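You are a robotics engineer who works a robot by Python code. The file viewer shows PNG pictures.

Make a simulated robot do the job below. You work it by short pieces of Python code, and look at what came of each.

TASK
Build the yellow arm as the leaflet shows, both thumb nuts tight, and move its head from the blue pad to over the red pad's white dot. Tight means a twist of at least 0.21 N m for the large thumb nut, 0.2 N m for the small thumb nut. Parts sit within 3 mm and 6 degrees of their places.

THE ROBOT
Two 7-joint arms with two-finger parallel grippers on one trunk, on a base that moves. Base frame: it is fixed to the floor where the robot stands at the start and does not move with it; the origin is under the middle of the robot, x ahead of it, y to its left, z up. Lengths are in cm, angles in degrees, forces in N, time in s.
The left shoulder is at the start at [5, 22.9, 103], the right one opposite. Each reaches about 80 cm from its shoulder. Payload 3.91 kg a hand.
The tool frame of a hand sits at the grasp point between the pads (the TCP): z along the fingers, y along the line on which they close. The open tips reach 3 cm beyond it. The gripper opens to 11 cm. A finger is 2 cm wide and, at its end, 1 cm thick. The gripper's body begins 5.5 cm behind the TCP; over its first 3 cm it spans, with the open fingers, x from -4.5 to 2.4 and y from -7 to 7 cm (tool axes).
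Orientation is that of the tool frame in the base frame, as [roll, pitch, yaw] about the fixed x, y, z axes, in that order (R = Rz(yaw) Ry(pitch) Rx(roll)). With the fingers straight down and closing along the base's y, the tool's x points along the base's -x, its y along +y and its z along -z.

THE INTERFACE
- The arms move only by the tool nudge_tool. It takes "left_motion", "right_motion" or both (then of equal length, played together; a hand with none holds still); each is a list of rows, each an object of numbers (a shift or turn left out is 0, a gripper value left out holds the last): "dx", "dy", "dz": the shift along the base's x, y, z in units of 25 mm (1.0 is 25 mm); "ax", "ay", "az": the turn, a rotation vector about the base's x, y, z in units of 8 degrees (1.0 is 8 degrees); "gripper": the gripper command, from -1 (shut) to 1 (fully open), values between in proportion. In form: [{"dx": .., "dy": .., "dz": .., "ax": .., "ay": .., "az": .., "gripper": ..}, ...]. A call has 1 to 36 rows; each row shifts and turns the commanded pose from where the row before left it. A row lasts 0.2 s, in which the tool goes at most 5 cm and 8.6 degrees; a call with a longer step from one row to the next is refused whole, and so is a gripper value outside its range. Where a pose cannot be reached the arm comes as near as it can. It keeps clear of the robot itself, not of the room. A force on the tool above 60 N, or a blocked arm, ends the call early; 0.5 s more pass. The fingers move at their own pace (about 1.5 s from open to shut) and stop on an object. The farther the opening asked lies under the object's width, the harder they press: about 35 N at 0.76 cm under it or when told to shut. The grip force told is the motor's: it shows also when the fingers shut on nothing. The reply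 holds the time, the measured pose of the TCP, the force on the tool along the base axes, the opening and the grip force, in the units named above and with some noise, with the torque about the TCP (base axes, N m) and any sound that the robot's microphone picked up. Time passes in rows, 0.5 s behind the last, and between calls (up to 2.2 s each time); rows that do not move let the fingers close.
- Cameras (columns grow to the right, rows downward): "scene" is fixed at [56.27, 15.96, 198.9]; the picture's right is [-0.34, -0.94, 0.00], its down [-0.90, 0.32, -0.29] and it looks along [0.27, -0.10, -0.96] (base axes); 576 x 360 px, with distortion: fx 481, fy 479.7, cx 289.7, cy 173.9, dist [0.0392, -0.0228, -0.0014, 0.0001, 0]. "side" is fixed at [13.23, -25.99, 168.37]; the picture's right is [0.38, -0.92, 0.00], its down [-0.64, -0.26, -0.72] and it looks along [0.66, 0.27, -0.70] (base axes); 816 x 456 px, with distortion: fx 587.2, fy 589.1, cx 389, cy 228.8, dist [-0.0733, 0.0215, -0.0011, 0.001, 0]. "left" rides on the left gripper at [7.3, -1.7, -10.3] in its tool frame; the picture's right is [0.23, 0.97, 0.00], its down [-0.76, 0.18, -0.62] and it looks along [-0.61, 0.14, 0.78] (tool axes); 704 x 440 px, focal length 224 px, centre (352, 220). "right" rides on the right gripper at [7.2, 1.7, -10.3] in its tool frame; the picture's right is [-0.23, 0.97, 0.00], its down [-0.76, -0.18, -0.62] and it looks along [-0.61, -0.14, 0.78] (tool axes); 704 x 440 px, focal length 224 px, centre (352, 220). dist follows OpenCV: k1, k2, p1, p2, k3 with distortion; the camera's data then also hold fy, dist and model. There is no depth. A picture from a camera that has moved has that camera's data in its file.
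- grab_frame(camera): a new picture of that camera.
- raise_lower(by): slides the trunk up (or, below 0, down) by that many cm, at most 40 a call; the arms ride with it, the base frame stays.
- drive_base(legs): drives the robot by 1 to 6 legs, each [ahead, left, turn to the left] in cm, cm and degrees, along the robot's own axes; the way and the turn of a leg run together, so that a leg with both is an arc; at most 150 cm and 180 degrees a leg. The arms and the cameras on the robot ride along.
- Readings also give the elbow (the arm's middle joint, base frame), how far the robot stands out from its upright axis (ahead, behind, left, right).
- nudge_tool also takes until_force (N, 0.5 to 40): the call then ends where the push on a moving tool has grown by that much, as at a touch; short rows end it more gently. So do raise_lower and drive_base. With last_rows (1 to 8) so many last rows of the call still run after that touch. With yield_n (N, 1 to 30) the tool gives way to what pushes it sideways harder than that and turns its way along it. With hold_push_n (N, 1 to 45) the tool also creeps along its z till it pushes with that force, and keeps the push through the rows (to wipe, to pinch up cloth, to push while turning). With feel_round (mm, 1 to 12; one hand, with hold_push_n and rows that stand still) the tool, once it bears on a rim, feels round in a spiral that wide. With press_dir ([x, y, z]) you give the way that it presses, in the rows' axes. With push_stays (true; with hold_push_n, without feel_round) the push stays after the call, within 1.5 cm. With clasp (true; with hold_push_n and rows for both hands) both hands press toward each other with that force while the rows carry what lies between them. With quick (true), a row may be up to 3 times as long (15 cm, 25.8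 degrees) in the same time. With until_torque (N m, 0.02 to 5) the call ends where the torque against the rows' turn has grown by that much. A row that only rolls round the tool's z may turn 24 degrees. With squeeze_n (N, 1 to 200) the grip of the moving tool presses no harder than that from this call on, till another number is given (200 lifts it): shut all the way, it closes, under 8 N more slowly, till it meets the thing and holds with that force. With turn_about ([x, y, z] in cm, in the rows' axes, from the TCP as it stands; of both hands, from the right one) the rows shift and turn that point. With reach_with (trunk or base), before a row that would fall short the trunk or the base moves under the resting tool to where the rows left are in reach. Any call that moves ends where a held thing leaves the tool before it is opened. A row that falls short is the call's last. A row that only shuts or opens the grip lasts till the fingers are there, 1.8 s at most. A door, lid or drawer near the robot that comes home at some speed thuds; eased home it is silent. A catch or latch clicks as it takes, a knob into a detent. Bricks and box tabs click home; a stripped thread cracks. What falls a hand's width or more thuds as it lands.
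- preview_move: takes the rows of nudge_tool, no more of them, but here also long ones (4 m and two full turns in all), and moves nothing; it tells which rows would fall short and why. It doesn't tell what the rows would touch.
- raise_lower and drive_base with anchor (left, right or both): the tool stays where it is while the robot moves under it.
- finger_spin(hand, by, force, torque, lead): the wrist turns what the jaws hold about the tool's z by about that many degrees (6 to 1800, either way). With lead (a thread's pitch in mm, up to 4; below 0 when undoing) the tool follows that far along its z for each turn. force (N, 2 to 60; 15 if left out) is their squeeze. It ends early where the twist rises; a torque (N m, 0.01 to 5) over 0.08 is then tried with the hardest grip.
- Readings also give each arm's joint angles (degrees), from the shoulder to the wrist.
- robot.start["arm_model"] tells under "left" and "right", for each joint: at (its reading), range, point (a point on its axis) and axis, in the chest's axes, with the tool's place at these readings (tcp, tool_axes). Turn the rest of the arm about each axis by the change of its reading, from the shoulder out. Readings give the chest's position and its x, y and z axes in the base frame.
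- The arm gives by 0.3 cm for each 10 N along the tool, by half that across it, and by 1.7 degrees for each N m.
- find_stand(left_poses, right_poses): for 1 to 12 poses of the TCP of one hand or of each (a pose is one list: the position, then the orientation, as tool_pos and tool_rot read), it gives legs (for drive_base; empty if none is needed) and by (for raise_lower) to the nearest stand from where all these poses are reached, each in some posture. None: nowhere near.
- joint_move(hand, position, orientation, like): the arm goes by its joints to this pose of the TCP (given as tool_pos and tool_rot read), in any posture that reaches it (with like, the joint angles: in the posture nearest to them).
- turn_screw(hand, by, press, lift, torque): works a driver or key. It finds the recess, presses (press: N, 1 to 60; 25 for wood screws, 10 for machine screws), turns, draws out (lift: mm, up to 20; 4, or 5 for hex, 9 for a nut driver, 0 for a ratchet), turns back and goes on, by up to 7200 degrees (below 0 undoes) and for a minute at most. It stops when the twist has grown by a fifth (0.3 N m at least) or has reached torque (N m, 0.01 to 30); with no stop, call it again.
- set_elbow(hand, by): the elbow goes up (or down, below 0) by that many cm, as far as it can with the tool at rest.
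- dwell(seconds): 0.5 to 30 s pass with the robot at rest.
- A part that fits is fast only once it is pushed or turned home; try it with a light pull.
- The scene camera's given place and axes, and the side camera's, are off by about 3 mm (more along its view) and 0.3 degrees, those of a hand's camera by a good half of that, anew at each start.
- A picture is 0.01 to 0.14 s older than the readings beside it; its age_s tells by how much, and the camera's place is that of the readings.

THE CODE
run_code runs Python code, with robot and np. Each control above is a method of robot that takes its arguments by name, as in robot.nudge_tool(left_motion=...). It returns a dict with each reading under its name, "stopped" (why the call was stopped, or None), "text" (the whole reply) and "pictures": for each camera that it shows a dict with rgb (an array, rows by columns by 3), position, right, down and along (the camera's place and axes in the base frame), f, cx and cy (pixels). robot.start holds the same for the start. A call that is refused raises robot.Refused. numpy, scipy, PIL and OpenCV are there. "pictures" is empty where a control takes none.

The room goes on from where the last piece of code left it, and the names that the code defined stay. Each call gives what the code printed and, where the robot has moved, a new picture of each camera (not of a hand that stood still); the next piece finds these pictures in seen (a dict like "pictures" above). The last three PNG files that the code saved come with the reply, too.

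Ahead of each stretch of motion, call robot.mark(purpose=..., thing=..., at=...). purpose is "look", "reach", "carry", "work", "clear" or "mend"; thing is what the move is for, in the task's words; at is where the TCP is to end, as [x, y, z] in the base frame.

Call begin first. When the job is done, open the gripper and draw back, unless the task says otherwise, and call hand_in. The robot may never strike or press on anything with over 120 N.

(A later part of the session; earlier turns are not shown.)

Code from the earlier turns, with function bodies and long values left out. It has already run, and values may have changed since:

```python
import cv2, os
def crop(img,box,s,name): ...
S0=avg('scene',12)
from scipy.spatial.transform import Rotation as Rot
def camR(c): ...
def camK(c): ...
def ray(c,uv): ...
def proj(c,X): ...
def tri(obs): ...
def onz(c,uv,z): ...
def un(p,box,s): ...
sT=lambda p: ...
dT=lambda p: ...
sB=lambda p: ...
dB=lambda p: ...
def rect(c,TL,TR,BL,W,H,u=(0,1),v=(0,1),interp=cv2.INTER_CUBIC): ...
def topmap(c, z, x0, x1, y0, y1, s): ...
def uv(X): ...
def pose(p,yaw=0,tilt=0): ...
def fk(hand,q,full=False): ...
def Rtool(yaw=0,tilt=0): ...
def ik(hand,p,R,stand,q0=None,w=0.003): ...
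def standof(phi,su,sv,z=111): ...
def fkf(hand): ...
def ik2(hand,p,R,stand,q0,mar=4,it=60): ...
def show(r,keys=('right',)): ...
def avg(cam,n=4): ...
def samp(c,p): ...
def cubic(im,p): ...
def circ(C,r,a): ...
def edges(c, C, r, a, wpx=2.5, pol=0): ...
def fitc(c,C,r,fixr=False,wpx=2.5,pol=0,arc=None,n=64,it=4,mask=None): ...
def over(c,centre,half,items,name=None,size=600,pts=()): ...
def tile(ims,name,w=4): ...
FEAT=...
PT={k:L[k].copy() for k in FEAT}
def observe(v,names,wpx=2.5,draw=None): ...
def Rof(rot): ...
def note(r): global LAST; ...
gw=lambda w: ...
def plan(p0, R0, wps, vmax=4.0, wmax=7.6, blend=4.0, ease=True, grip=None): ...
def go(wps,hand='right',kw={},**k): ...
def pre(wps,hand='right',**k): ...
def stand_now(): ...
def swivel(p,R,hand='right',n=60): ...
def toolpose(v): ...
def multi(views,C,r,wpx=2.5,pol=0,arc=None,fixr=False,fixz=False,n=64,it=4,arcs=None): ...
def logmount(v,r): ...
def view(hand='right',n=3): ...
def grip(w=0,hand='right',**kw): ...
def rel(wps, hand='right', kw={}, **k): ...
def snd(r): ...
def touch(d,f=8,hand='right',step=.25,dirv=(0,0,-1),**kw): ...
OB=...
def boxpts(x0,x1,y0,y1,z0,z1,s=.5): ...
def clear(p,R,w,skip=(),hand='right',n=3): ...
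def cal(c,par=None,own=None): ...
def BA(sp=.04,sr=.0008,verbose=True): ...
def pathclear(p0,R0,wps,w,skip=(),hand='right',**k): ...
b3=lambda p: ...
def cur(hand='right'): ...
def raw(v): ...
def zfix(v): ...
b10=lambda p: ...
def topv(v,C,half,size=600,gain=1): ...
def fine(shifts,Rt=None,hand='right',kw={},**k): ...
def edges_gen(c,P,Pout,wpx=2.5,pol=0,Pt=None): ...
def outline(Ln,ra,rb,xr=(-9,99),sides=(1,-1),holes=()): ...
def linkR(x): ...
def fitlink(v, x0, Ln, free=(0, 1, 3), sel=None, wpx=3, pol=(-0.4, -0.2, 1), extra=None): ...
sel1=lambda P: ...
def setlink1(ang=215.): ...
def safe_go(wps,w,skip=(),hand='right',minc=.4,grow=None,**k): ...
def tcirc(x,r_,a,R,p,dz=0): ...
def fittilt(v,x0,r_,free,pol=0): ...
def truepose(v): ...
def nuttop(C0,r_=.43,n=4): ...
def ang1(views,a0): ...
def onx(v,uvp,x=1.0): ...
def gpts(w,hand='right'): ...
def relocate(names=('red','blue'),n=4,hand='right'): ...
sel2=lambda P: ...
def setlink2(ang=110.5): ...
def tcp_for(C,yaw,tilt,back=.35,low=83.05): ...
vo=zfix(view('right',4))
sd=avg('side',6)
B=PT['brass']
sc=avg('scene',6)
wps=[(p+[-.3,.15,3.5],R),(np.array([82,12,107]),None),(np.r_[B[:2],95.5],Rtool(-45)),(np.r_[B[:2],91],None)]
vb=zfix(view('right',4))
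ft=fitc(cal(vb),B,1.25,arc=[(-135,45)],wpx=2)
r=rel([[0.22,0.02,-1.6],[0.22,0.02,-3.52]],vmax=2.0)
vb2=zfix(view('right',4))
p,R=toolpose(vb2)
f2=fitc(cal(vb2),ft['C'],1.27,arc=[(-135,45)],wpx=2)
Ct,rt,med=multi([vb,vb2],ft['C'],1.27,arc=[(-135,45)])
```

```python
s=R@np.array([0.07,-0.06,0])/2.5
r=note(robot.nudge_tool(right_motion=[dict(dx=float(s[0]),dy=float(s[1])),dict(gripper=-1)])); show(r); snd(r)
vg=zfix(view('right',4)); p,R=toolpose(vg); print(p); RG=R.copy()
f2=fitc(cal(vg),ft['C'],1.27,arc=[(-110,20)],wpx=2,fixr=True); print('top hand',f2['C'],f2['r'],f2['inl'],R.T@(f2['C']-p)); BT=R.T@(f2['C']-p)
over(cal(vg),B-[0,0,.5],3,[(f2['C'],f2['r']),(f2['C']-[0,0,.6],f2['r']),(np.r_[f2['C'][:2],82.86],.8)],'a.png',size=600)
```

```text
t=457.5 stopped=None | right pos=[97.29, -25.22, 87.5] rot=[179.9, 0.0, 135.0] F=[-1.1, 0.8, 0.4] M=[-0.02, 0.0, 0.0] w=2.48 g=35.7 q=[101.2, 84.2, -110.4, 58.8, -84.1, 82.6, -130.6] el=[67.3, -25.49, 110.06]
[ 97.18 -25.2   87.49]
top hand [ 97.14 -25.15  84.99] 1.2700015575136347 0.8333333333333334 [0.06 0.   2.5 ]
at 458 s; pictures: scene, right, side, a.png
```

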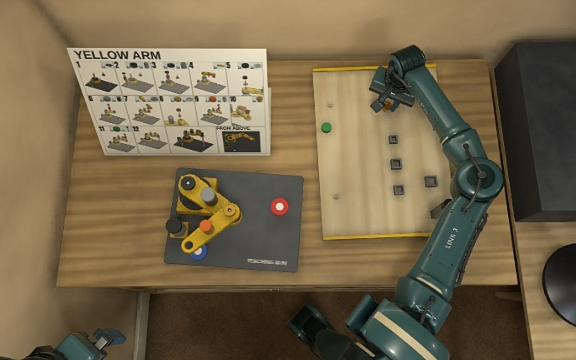

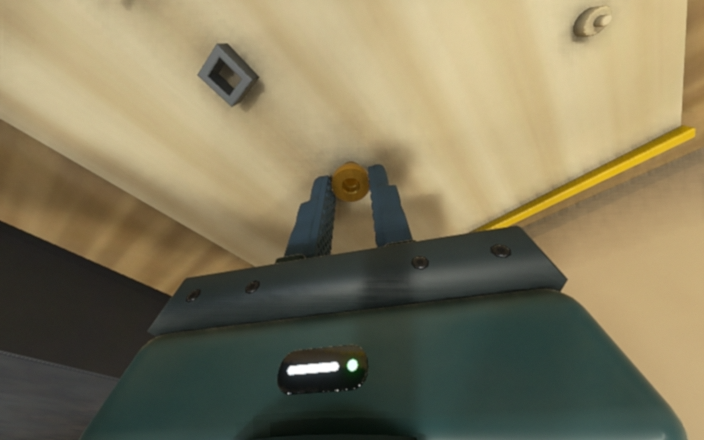

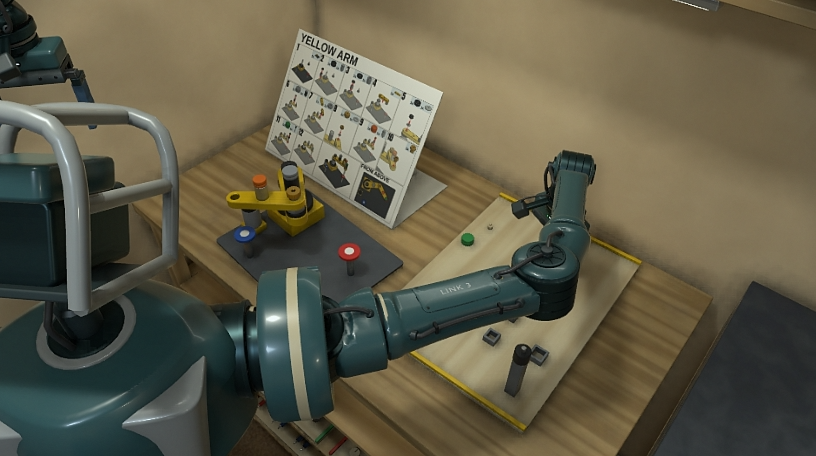

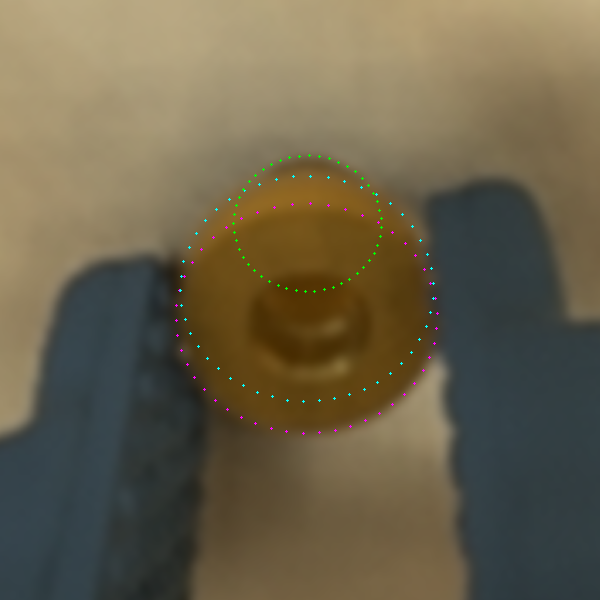

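```python
OB.pop('brass'); HE=np.array([76.97,30.88,98.5])
robot.mark(purpose='carry',thing='brass bush',at=[77.0,30.9,101.6])
p,R=cur()
wps=[(p+[0,0,5],R),(np.array([81,2,104]),None),(np.array([74.5,22,108]),None),(np.r_[HE[:2],106.2],Rtool(-45))]
r=safe_go(wps,2.5,skip=(),minc=.2)
v=view('right',4); vr=raw(v); pr,Rr=toolpose(vr); print(pr,Rot.from_matrix(Rr).as_euler('xyz',degrees=True))
vl=view('left',3); sd=avg('side',4)
bt=pr+Rr@BT; bb=pr+Rr@(BT+[0,0,2.13]); print(bb)
tile([over(cal(q),bb-[0,0,1],4,[(bt,1.27),(bb,.8),(HE,.85)],size=500) for q in (vr,vl,sd)]+[over(cal(q),bb-[0,0,1],4,[],size=500) for q in (vr,vl,sd)],'a.png',3)
```

```text
[(1.3, 'finger', 'Amot2', 16), (1.4, 'finger', 'Amot2', 16)] every row is in reach
t=461.8 stopped=None | right pos=[76.73, 30.87, 106.27] rot=[179.9, 0.0, 135.0] F=[-0.8, 0.2, 0.1] M=[-0.01, 0.02, -0.02] w=2.48 g=35.0 q=[114.1, 26.7, -95.4, 88.7, -68.7, 96.0, -42.5] el=[76.05, 1.01, 121.22]
[ 76.94  30.91 106.3 ] [179.73   0.04 134.96]
[ 76.91  30.97 101.67]
at 462 s; pictures: scene, right, side, a.png
```

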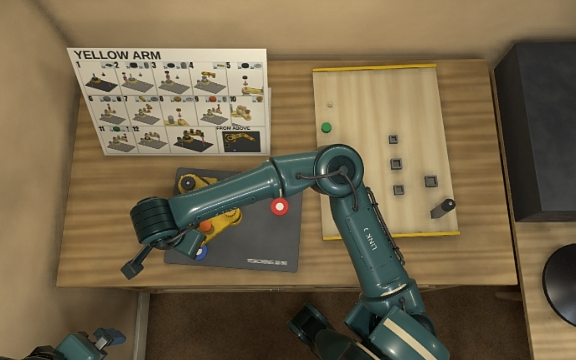

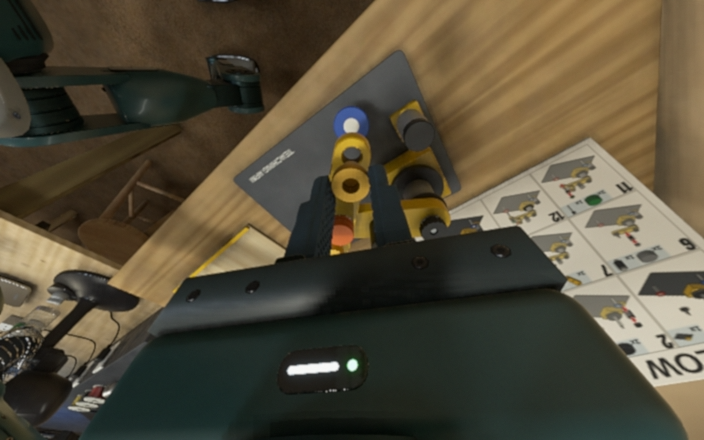

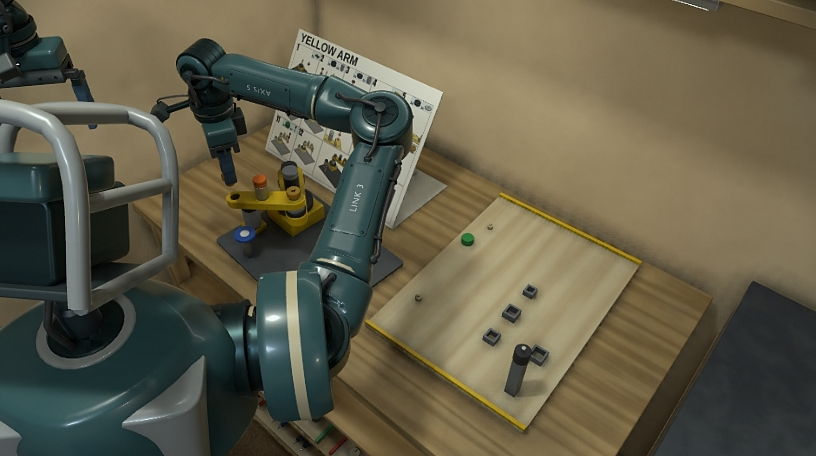

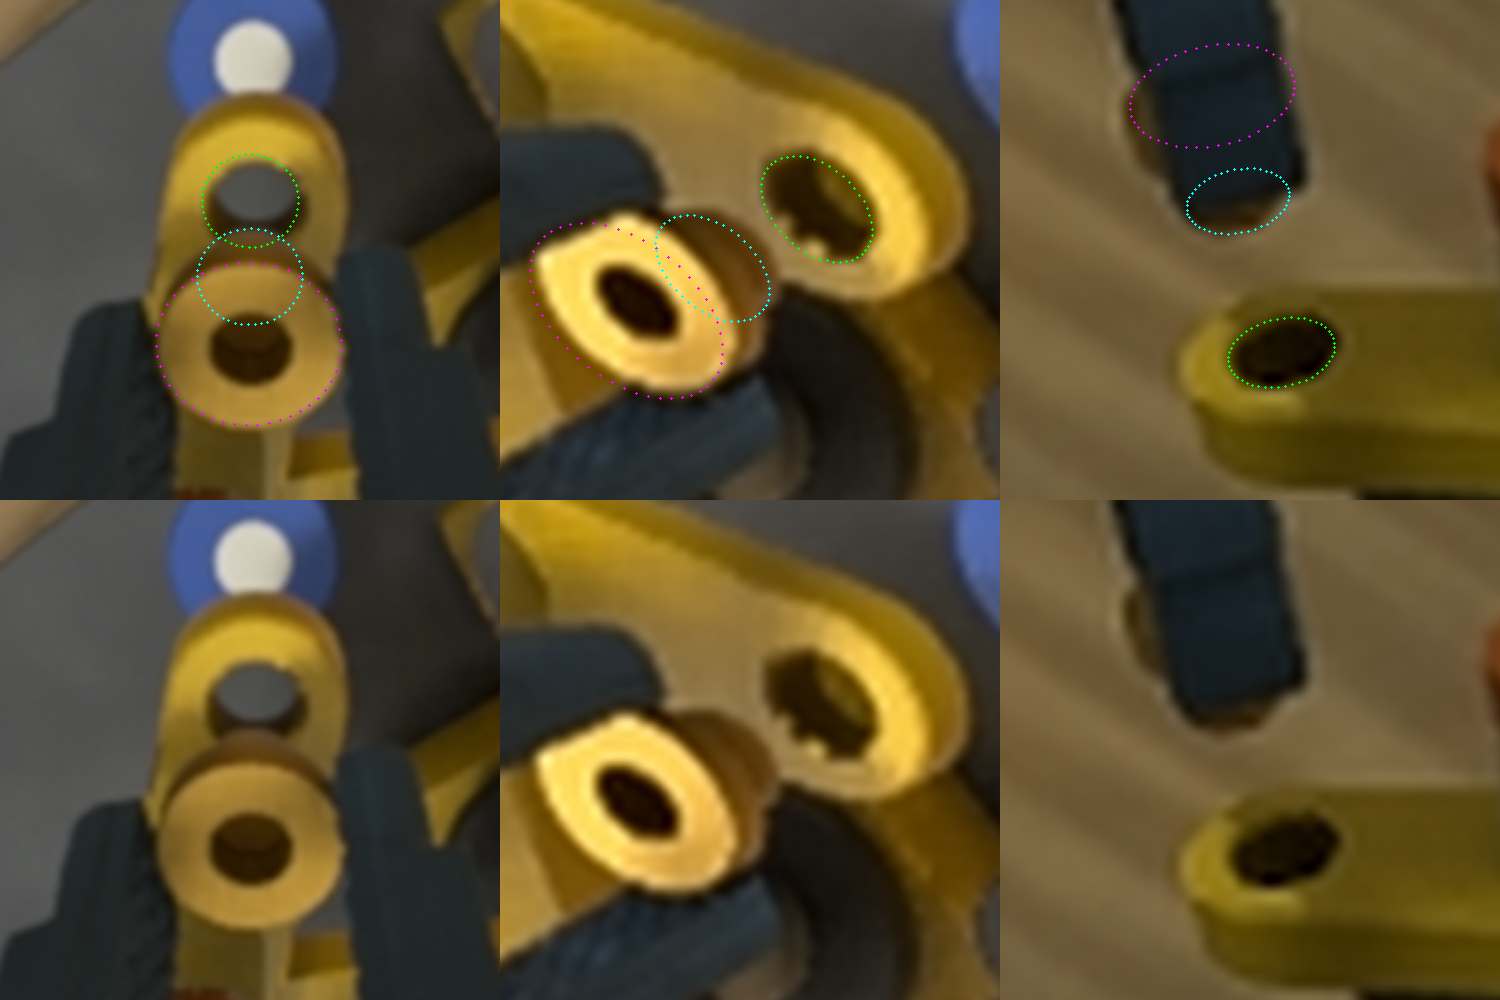

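```python
h=fitc(cal(vr),HE+[.1,-.05,0],.85,wpx=2.5,arc=[(10,260)]); print('hole R',h['C'],h['r'],h['inl'])
b=fitc(cal(vr),bt,.55,wpx=2); print('bore R',b['C'],b['r'],b['inl'],Rr.T@(b['C']-pr))
print('need R',h['C'][:2]-b['C'][:2])
hl=fitc(cal(vl),HE,.85,wpx=2.5); bl=fitc(cal(vl),bt,.55,wpx=3); print('hole L',hl['C'],hl['r'],hl['inl'],'bore L',bl['C'],bl['r'],bl['inl'],'need L',hl['C'][:2]-bl['C'][:2])
v,p,R=relocate(('red','blue','cap0'),4); print('true',p,Rot.from_matrix(R).as_euler('xyz',degrees=True),'raw',toolpose(v)[0]); print('need LM',HE[:2]-(p+R@(BT+[0,0,2.13]))[:2])
```

```text
hole R [77.13 30.81 98.5 ] 0.9070833492465922 0.9777777777777777
bore R [ 76.93  30.96 103.8 ] 0.5718923906157592 1.0 [0.04 0.02 2.5 ]
need R [ 0.2  -0.15]
hole L [76.83 30.89 98.5 ] 0.8824286600386746 0.90625 bore L [ 76.64  31.01 103.8 ] 0.5466938808843536 1.0 need L [ 0.18 -0.12]
landmarks ['blue']
true [ 76.83  30.9  106.28] [179.77  -0.   134.94] raw [ 76.94  30.91 106.3 ]
need LM [ 0.17 -0.08]
at 462 s; pictures: none, as the robot has not moved
```

```python
vA=vr; hA=h; 
blueA=fitc(cal(vA),PT['blue'],FEAT['blue'],wpx=3); capA=fitc(cal(vA),PT['cap0'],FEAT['cap0'],wpx=3); print(blueA['C'],capA['C'],capA['inl'])
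r=rel([[0.15,-0.11,-1.3],[0.15,-0.11,-2.6]],vmax=1.8)
v=view('right',4); vr=raw(v); pr,Rr=toolpose(vr); print(pr)
vl=view('left',3); sd=avg('side',4)
bt=pr+Rr@BT; bb=pr+Rr@(BT+[0,0,2.13])
b=fitc(cal(vr),bt,.57,wpx=2); print('bore R',b['C'],b['r'],b['inl'],Rr.T@(b['C']-pr))
blueB=fitc(cal(vr),PT['blue'],FEAT['blue'],wpx=3); capB=fitc(cal(vr),PT['cap0'],FEAT['cap0'],wpx=3); print('shift',blueB['C']-blueA['C'],blueB['inl'],capB['C']-capA['C'],capB['inl'])
print('need R',hA['C'][:2]+(blueB['C']-blueA['C'])[:2]-b['C'][:2])
bl=fitc(cal(vl),bt,.55,wpx=3); print('bore L',bl['C'],bl['r'],bl['inl'],'need L',hl['C'][:2]-bl['C'][:2])
tile([over(cal(q),bb,3,[],size=450) for q in (vr,vl,sd)],'a.png',3)
```

```text
[77.13 30.69 89.22] [84.18 34.11 90.11] 0.515625
t=463.0 stopped=None | right pos=[76.9, 30.73, 103.5] rot=[179.9, 0.0, 135.0] F=[-0.4, 0.0, -0.3] M=[0.0, 0.0, -0.02] w=2.48 g=34.8 q=[111.6, 27.8, -96.5, 91.1, -70.9, 93.3, -41.8] el=[76.55, 0.49, 120.42]
[ 76.96  30.89 103.57]
bore R [ 76.95  30.94 101.07] 0.565436961666844 1.0 [0.04 0.02 2.5 ]
shift [-0.19  0.18  0.  ] 1.0 [0.06 0.13 0.  ] 0.890625
need R [-0.    0.05]
bore L [ 76.82  30.84 101.07] 0.5480871526510122 1.0 need L [0.01 0.05]
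at 463 s; pictures: scene, right, side, a.png
```

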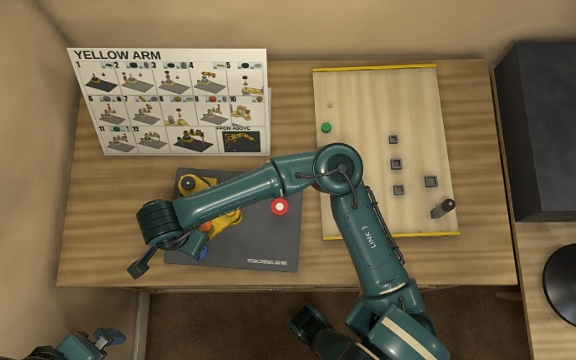

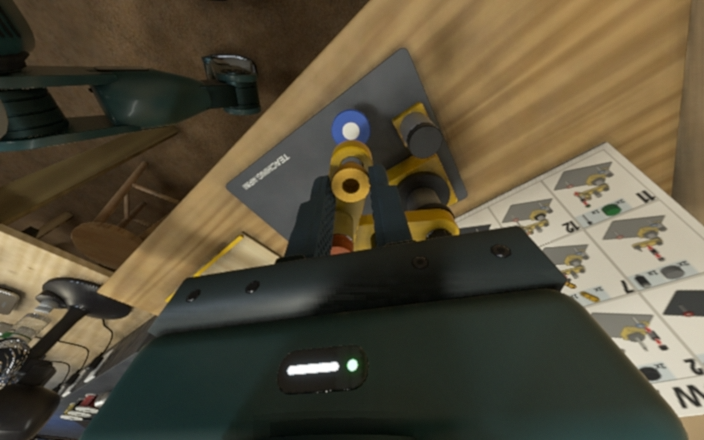

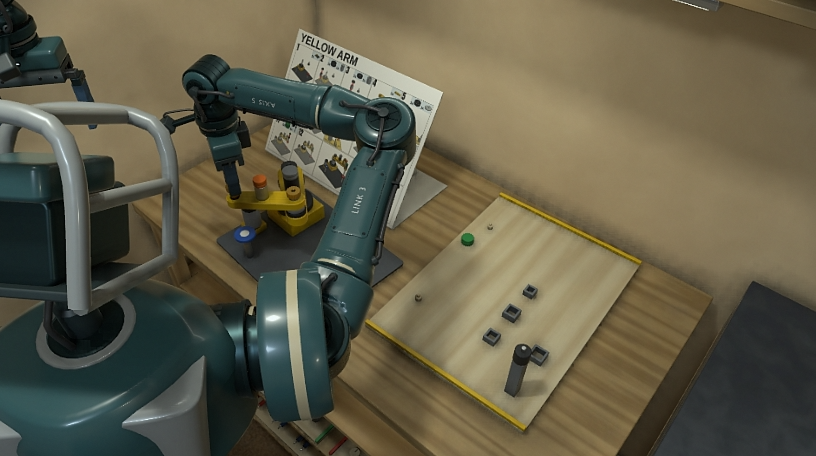

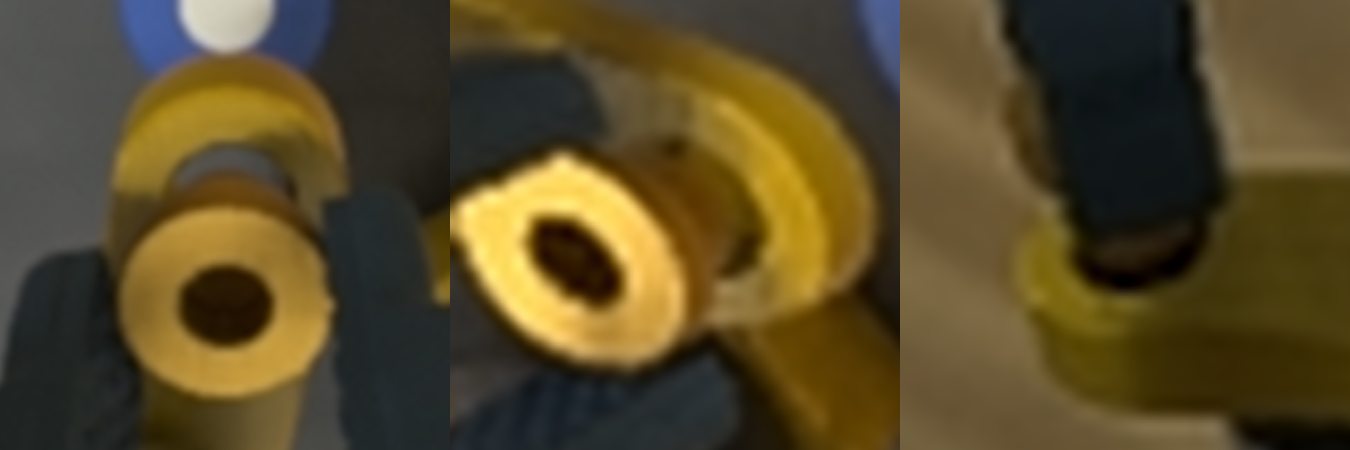

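```python
r=touch(2.5,9,step=.18,dirv=(0,0.008,-1))
v=view('right',4); vr=raw(v); pr,Rr=toolpose(vr); print(pr)
vl=view('left',3); sd=avg('side',4)
bt=pr+Rr@BT
b=fitc(cal(vr),bt,.57,wpx=2); print('bore R',b['C'],b['r'],b['inl'],Rr.T@(b['C']-pr))
for z in (99.1,99.3): 
    bl=fitc(cal(vl),np.r_[76.83,30.89,z],.55,wpx=3); print('bore L',bl['C'],bl['r'],bl['inl'])
tile([over(cal(q),HE,3,[],size=450) for q in (vr,vl,sd)],'a.png',3)
```

```text
t=466.3 stopped=stopped in row 14 (right hand): the force on the tool changed by as much as was asked; the commanded pose now lies on the row's line, as far along as the tool got | right pos=[77.06, 30.74, 101.79] rot=[179.9, -0.1, 135.0] F=[-0.6, 0.1, 1.5] M=[0.0, 0.0, 0.02] w=2.48 g=35.4 q=[110.9, 28.0, -98.3, 92.0, -71.5, 91.0, -41.8] el=[76.81, 0.62, 119.47]
   >> stopped in row 14 (right hand): the force on the tool changed by as much as was asked; the commanded pose now lies on the row's line, as far along as the tool got
[ 77.2   30.73 101.81]
bore R [77.18 30.77 99.31] 0.5700947840448422 1.0 [0.04 0.01 2.5 ]
bore L [76.99 30.8  99.1 ] 0.547336724448588 1.0
bore L [76.86 30.86 99.3 ] 0.5441852730061497 1.0
at 466 s; pictures: scene, right, side, a.png
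```

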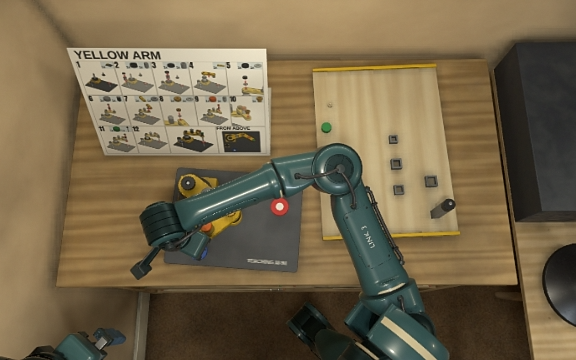

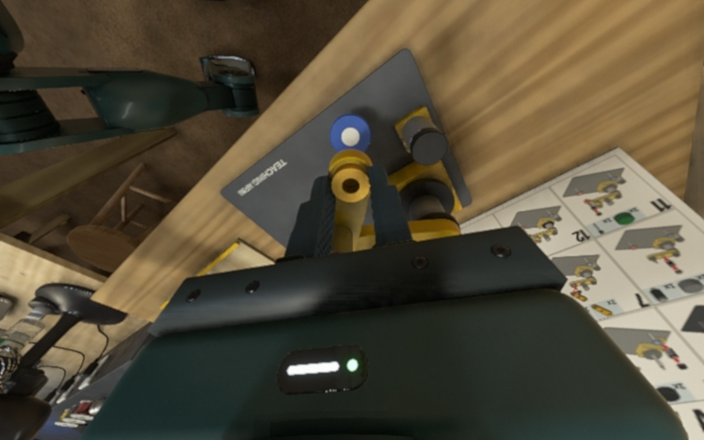

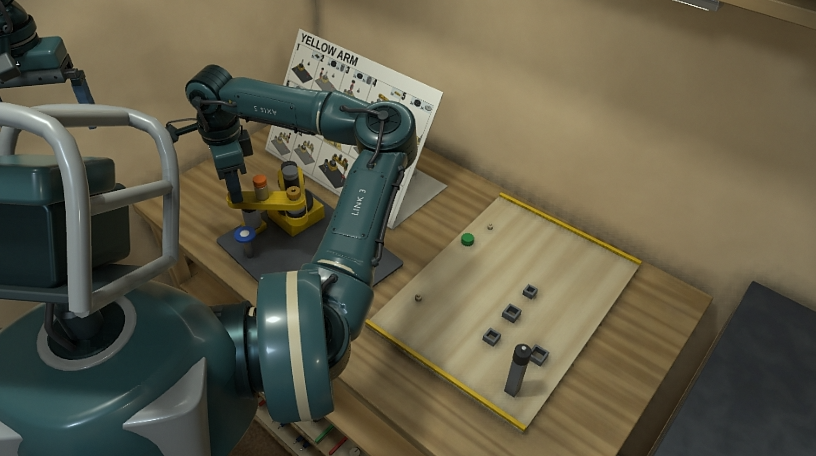

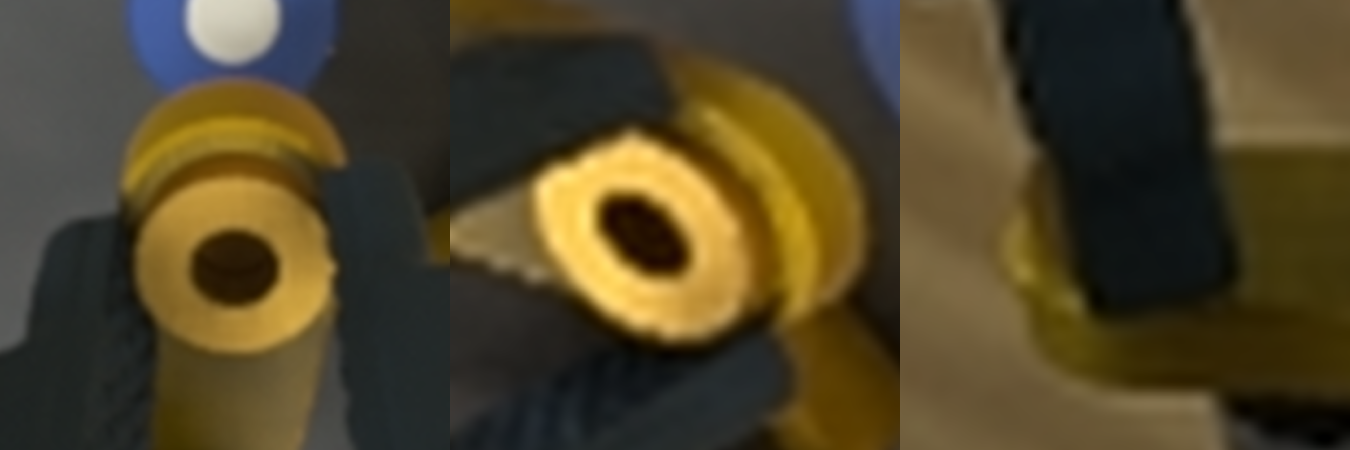

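```python
r=touch(0.9,15,step=.1)
v=view('right',4); vr=raw(v); pr,Rr=toolpose(vr); print(pr)
vl=view('left',3); sd=avg('side',4)
bt=pr+Rr@BT
b=fitc(cal(vr),bt,.57,wpx=2); print('bore R',b['C'],b['r'],b['inl'],Rr.T@(b['C']-pr))
for z in (99.1,99.3): 
    bl=fitc(cal(vl),np.r_[76.83,30.89,z],.55,wpx=3); print('bore L',bl['C'],bl['r'],bl['inl'])
tile([over(cal(q),HE,3,[],size=450) for q in (vr,vl,sd)],'a.png',3)
```

```text
t=468.8 stopped=stopped in row 9 (right hand): the force on the tool changed by as much as was asked; the commanded pose now lies on the row's line, as far along as the tool got | right pos=[77.08, 30.75, 101.77] rot=[179.8, -0.3, 135.0] F=[-2.6, -0.3, 2.4] M=[0.02, 0.02, -0.03] w=2.48 g=35.3 q=[110.7, 28.1, -98.1, 92.0, -71.6, 91.0, -41.9] el=[76.84, 0.51, 119.66]
   >> stopped in row 9 (right hand): the force on the tool changed by as much as was asked; the commanded pose now lies on the row's line, as far along as the tool got
[ 77.07  30.77 101.74]
bore R [77.05 30.83 99.23] 0.5700760285326633 1.0 [0.04 0.02 2.5 ]
bore L [77.01 30.81 99.1 ] 0.5510583811794397 1.0
bore L [76.88 30.87 99.3 ] 0.5478876728863845 1.0
at 469 s; pictures: scene, side, a.png
```

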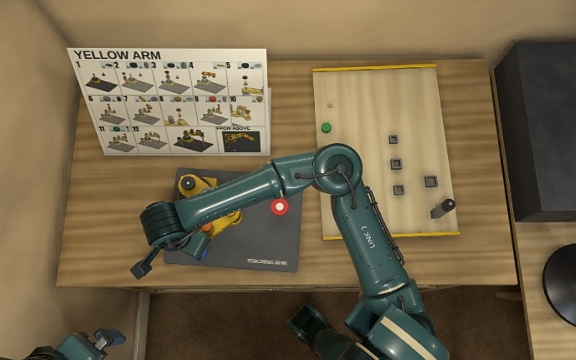

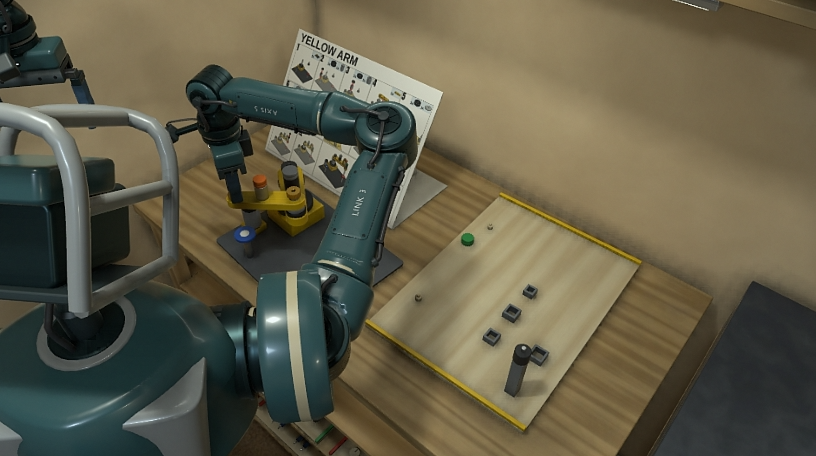

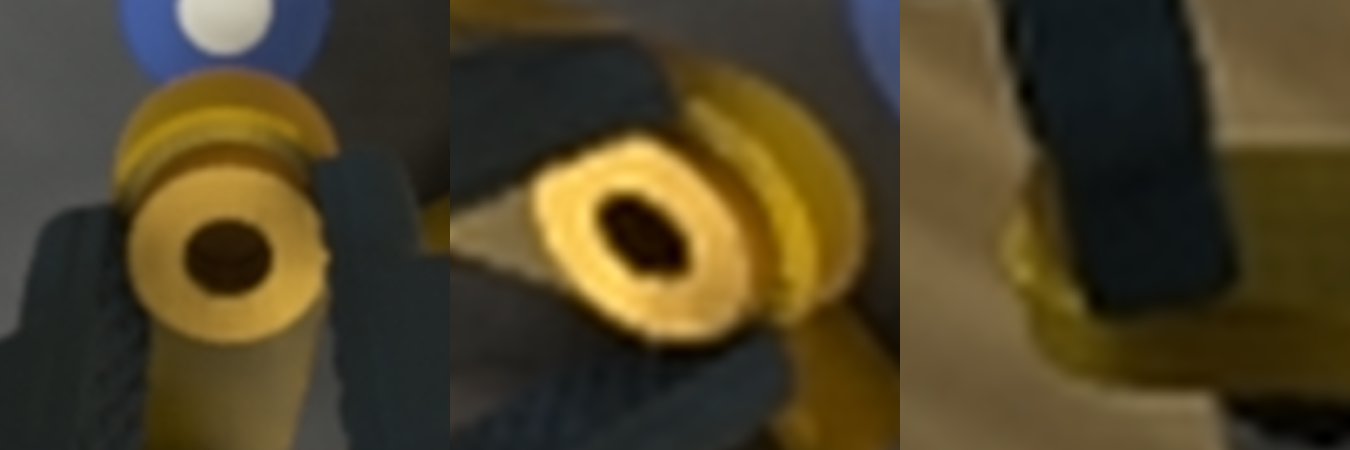

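```python
def arcfit(q,C,r,arc,**k):
    f=fitc(cal(q),C,r,arc=arc,**k); return f
# link end in the earlier view (bush 3 cm up)
e=arcfit(vA,hA['C'],1.55,[(30,200)],wpx=1.5); print('earlier: link end',e['C'],e['r'],e['inl'],' hole',hA['C'],hA['r'])
v=view('right',10); vr=raw(v); pr,Rr=toolpose(vr); vl=view('left',10)
b=fitc(cal(vr),pr+Rr@BT,.57,wpx=2); C=b['C']; print('bore',C)
ims=[]
for q,Cq in ((vr,C),(vl,fitc(cal(vl),np.r_[76.88,30.87,C[2]],.55,wpx=3)['C'])):
    ims.append(over(cal(q),Cq-[0,0,.8],2.2,[],size=700))
    ims.append(over(cal(q),Cq-[0,0,.8],2.2,[(Cq,1.27),(Cq-[0,0,.6],1.27),(Cq-[0,0,.6],e['r']),(Cq-[0,0,2.1],e['r'])],size=700))
tile(ims,'a.png',2)
```

```text
earlier: link end [77.14 30.77 98.5 ] 1.6256764398985564 0.6774193548387096  hole [77.13 30.81 98.5 ] 0.9070833492465922
bore [77.05 30.82 99.23]
at 469 s; pictures: a.png
```

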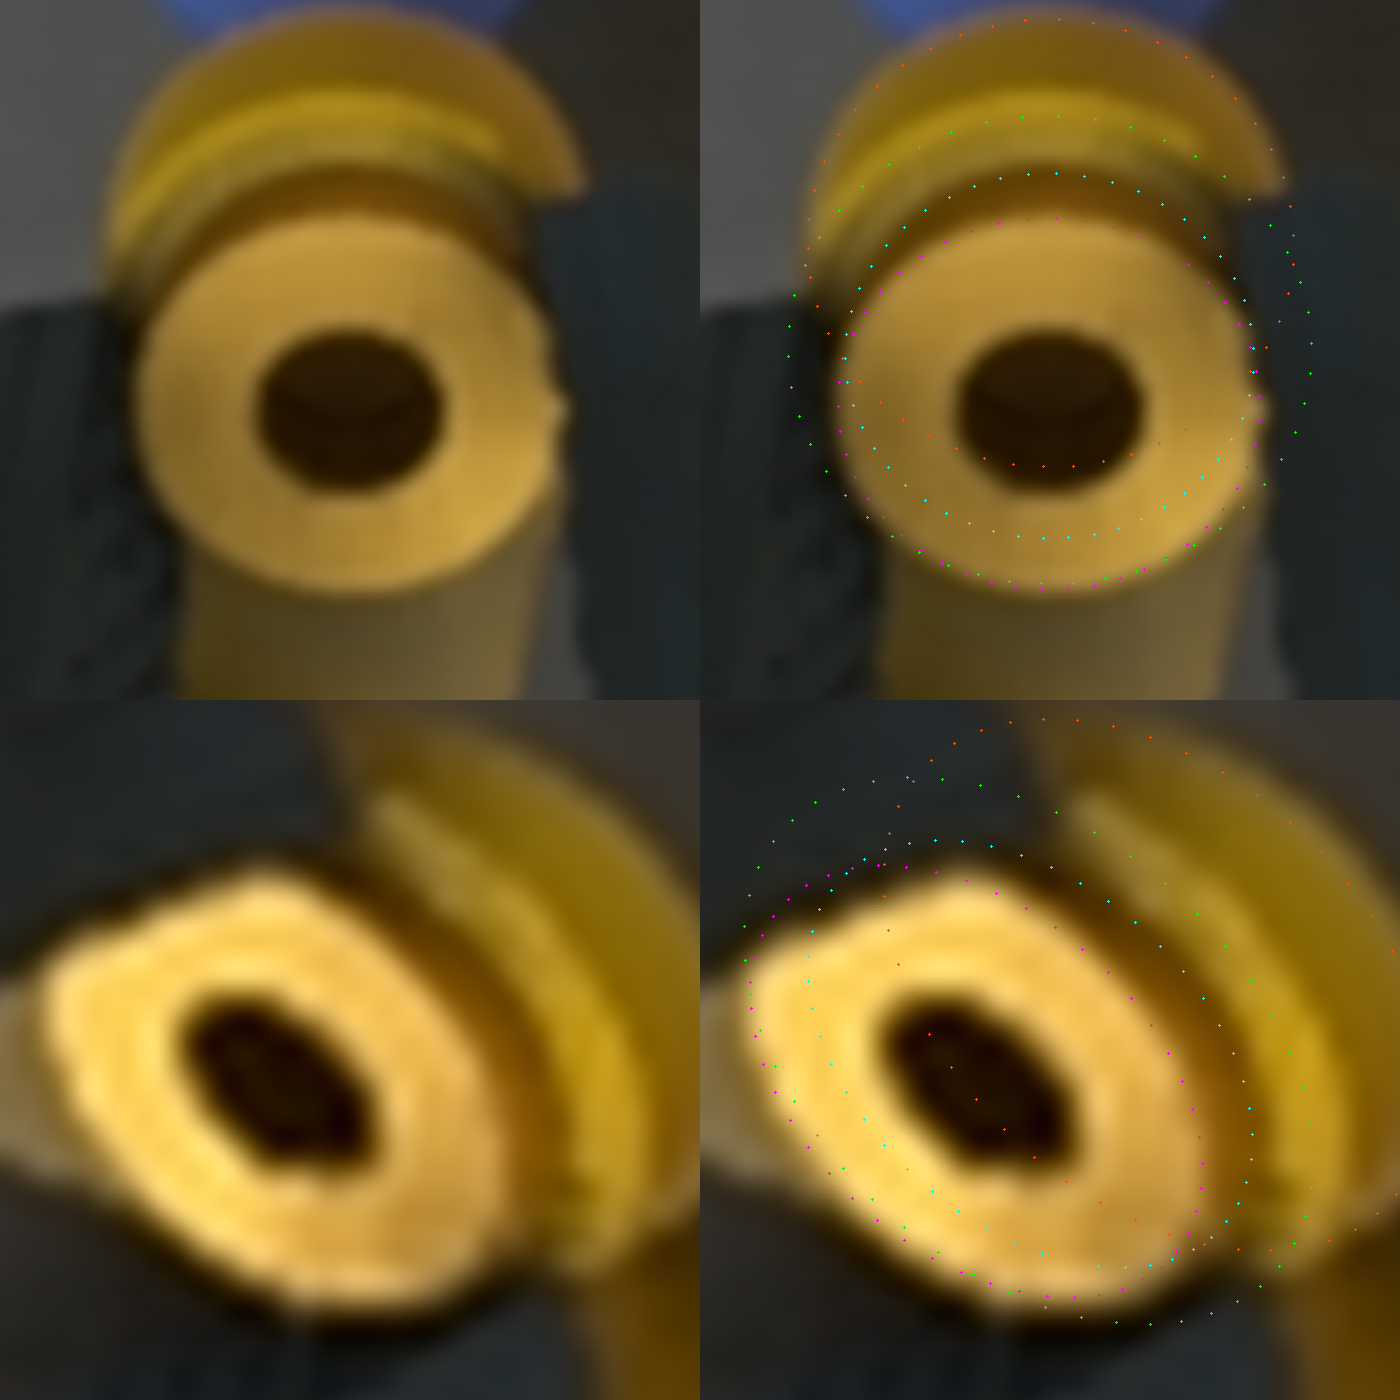

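```python
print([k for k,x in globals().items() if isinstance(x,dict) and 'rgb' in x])
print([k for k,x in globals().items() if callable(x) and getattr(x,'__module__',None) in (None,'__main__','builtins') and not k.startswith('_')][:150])
import os,glob; print(sorted(glob.glob('*.png')))
sd=avg('side',12); sc=avg('scene',12)
crop(sd['rgb'],(260,20,460,235),5,'a.png')
crop(v['rgb'],(440,130,704,400),4,'b.png')
```

```text
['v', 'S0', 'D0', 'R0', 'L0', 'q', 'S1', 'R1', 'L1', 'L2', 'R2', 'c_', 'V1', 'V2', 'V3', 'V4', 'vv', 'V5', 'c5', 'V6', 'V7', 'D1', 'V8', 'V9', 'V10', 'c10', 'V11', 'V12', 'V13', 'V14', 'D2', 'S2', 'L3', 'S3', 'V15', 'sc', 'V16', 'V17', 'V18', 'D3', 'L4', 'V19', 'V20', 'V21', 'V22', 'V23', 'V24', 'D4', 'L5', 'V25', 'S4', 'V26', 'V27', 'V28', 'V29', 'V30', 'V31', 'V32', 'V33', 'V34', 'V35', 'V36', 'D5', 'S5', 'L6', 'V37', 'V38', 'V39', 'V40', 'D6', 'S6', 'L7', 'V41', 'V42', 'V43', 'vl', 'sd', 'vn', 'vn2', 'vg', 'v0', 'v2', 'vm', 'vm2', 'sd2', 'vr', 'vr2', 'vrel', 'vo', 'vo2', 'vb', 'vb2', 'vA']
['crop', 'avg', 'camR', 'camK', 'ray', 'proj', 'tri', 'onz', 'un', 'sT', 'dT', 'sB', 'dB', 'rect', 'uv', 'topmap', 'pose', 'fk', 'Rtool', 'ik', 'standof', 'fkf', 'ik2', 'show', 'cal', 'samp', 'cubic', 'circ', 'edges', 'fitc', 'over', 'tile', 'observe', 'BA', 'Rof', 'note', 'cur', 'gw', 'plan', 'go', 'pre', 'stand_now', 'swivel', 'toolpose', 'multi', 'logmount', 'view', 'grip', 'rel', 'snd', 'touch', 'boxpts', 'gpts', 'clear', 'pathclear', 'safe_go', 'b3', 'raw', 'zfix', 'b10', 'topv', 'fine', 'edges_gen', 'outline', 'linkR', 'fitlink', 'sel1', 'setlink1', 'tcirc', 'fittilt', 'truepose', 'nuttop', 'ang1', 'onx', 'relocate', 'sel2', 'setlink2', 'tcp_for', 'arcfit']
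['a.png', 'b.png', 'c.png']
at 469 s; pictures: a.png, b.png
```

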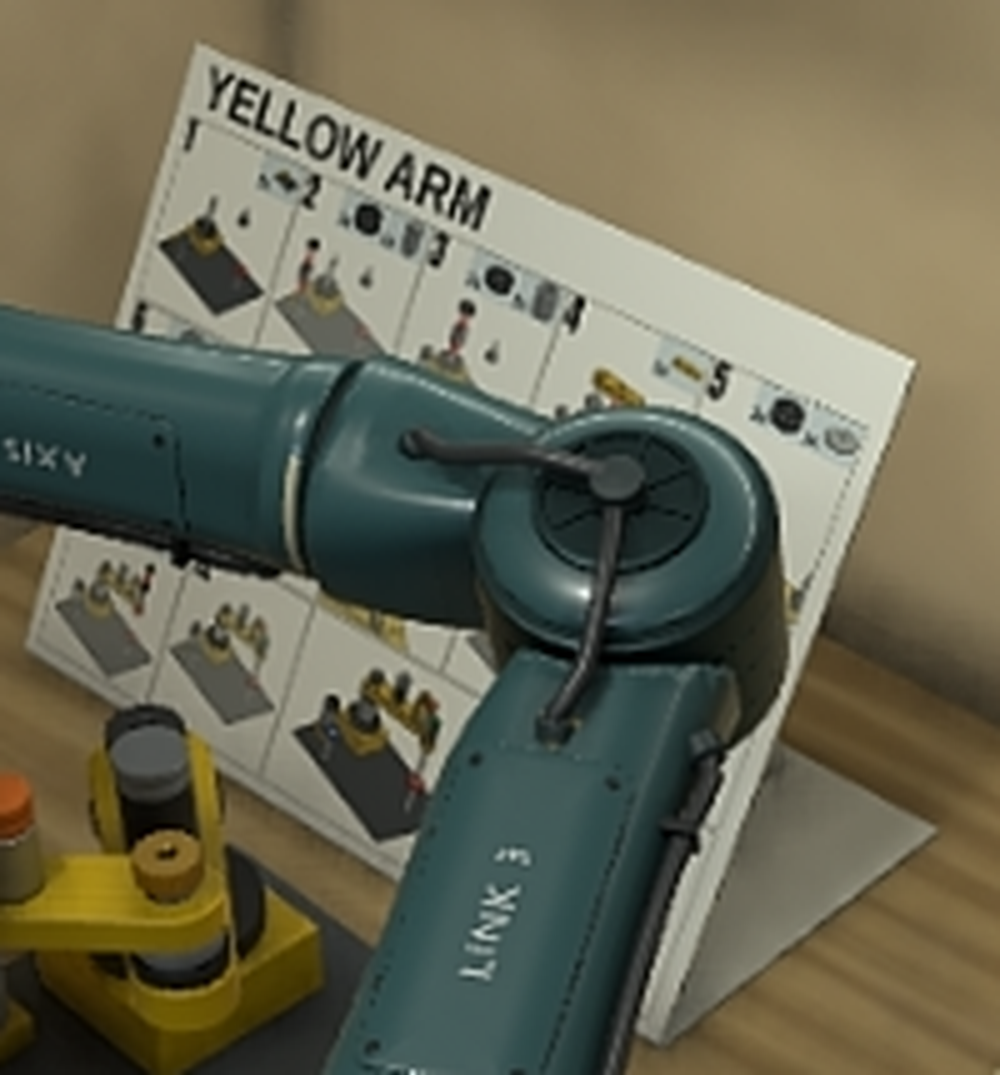

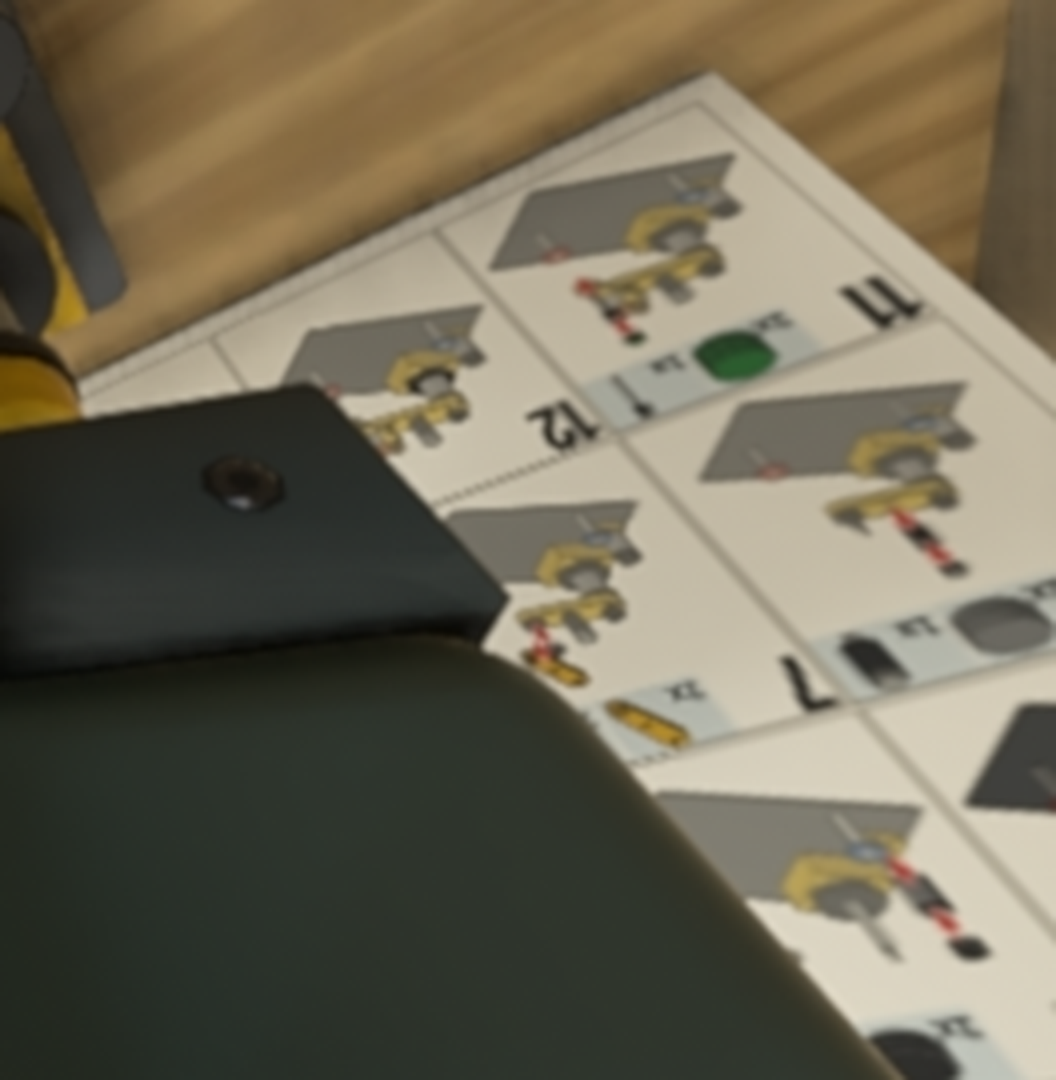

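```python
s0=cal(S0)
# leaflet plane from its bottom and top edges
U=np.array([.942,-.335,0]); Vv=np.array([.335,.942,0])
P0=87.8*U+[0,0,82.3]; P1=102.7*U+[0,0,108]; up=(P1-P0)/np.linalg.norm(P1-P0); nL=np.cross(up,Vv)
def onleaf(c,uv_):
    o,d=ray(c,uv_); return o+d*((P0-o)@nL)/(d@nL)
c10=onleaf(s0,(249,114)); c5=onleaf(s0,(247,79)); c8=onleaf(s0,(180,114)); c11=onleaf(s0,(120,141)); print(c10,c5,c8,c11)
def leafcrop(q,c,half=4.5,size=450):
    g=np.linspace(half,-half,size); a,b=np.meshgrid(g,g); X=c+a[...,None]*Vv+b[...,None]*up
    cq=cal(q); P=proj(cq,X.reshape(-1,3)).reshape(size,size,2).astype(np.float32)
    return np.clip(cv2.remap(q.get('f32',q['rgb']),P[...,0],P[...,1],cv2.INTER_LANCZOS4),0,255).astype(np.uint8)
views={k:x for k,x in globals().items() if isinstance(x,dict) and 'rgb' in x and 'cam' in x and k[0] in 'VvRL'}
sc_=[]
for k,q in views.items():
    try:
        cq=cal(q)
    except Exception: continue
    if (c10-cq['position'])@cq['along']<=1: continue
    P=proj(cq,[c10,c10+Vv,c10+up]); H_,W_=q['rgb'].shape[:2]
    if not(15<P[0,0]<W_-15 and 15<P[0,1]<H_-15): continue
    A=np.linalg.svd(P[1:]-P[0])[1]; im=leafcrop(q,c10,3,40); sc_.append((round(A[1],1),round(float(np.mean(im.mean(2)>120)),2),k))
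sc_=sorted([s for s in sc_ if s[1]>.5],reverse=True); print(sc_)
tile([leafcrop(views[s[2]],c10) for s in sc_[:6]],'a.png',3)
```

```text
[103.14   9.33  93.11] [107.65   7.58 101.45] [108.63  24.74  93.14] [110.14  41.36  85.99]
[(np.float64(11.5), 0.89, 'V15'), (np.float64(9.9), 0.93, 'vv'), (np.float64(9.9), 0.93, 'V12'), (np.float64(9.6), 0.9, 'V14'), (np.float64(9.3), 0.84, 'V10'), (np.float64(8.5), 0.71, 'V7'), (np.float64(8.0), 0.92, 'V9'), (np.float64(7.5), 0.58, 'V22'), (np.float64(5.5), 0.94, 'L2'), (np.float64(5.5), 0.92, 'L5'), (np.float64(5.5), 0.92, 'L4'), (np.float64(5.5), 0.67, 'L3'), (np.float64(5.5), 0.62, 'vl'), (np.float64(3.9), 0.7, 'R2')]
at 469 s; pictures: a.png
```

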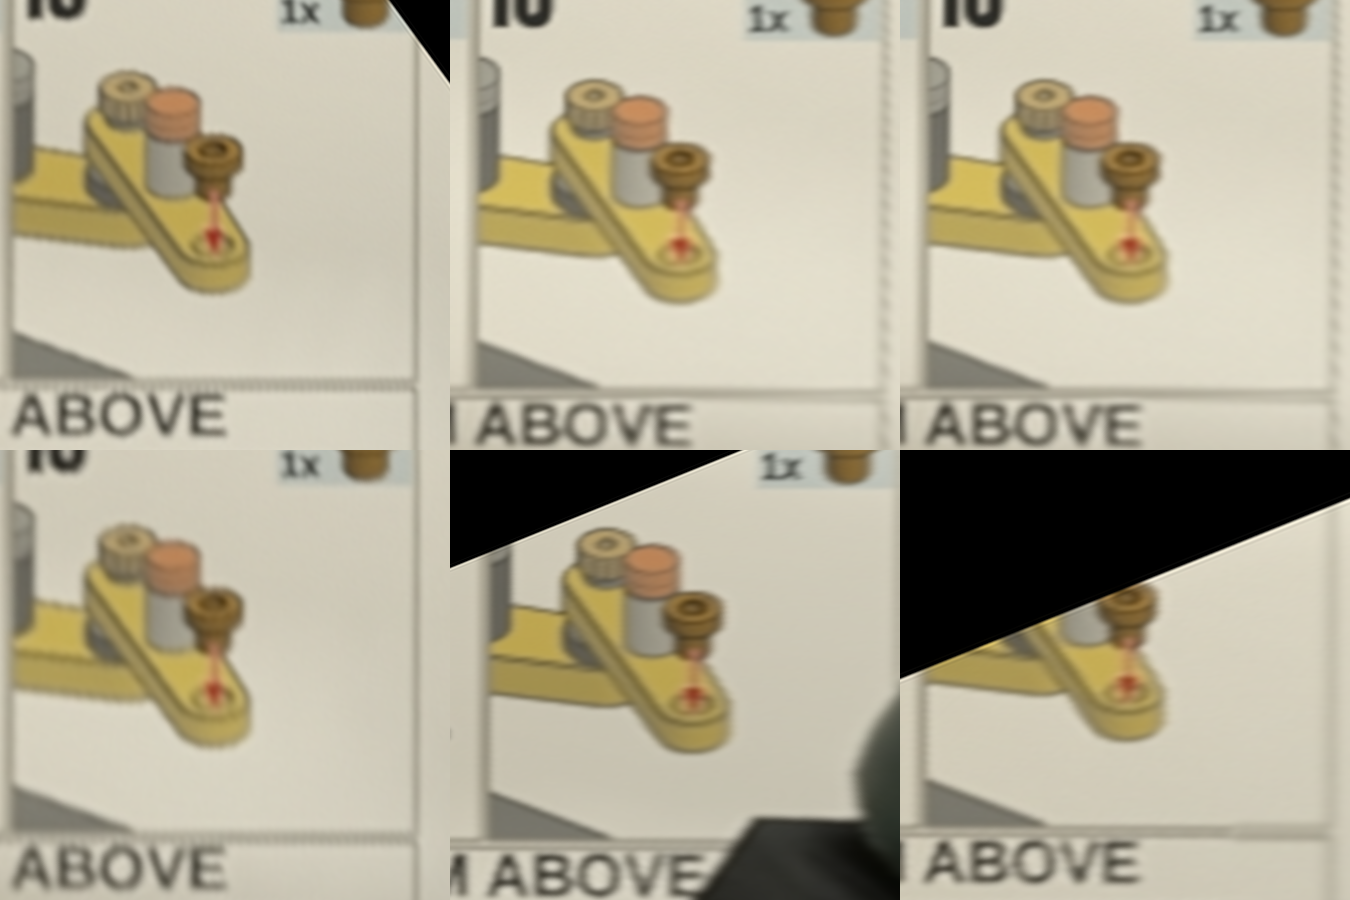

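```python
def best(c,half=4.5,n=2):
    sc_=[]
    for k,q in views.items():
        try: cq=cal(q)
        except Exception: continue
        if (c-cq['position'])@cq['along']<=1: continue
        P=proj(cq,[c,c+Vv,c+up]); H_,W_=q['rgb'].shape[:2]
        if not(15<P[0,0]<W_-15 and 15<P[0,1]<H_-15): continue
        A=np.linalg.svd(P[1:]-P[0])[1]; im=leafcrop(q,c,half*.8,40); sc_.append((round(A[1],1),round(float(np.mean(im.mean(2)>100)),2),k))
    sc_=sorted([s for s in sc_ if s[1]>.72],reverse=True); print(sc_[:4]); return [leafcrop(views[s[2]],c,half) for s in sc_[:n]]
ims=best(c5+.5*Vv,4.8,1)+best(c8,4.8,1)+best(c10+4.8*up-2*Vv,2.2,1)+best(c11+.5*up,4.8,1)+best(onleaf(s0,(152,141)),4.8,1)+best(onleaf(s0,(195,141)),5.5,1)
tile(ims,'a.png',3)
```

```text
[(np.float64(12.0), 0.86, 'V14')]
[(np.float64(15.8), 0.84, 'V25'), (np.float64(4.5), 0.99, 'L6'), (np.float64(4.5), 0.99, 'L2'), (np.float64(4.5), 0.96, 'L7')]
[(np.float64(11.1), 0.91, 'V14'), (np.float64(10.9), 0.78, 'vv'), (np.float64(10.9), 0.78, 'V12'), (np.float64(8.4), 0.91, 'V9')]
[(np.float64(7.2), 0.77, 'vr2'), (np.float64(7.2), 0.77, 'v2'), (np.float64(7.2), 0.76, 'vrel'), (np.float64(7.2), 0.76, 'vr')]
[(np.float64(7.3), 0.73, 'V24'), (np.float64(6.7), 0.79, 'vrel'), (np.float64(6.6), 0.83, 'vr2'), (np.float64(6.6), 0.83, 'v2')]
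[]
at 469 s; pictures: a.png
```

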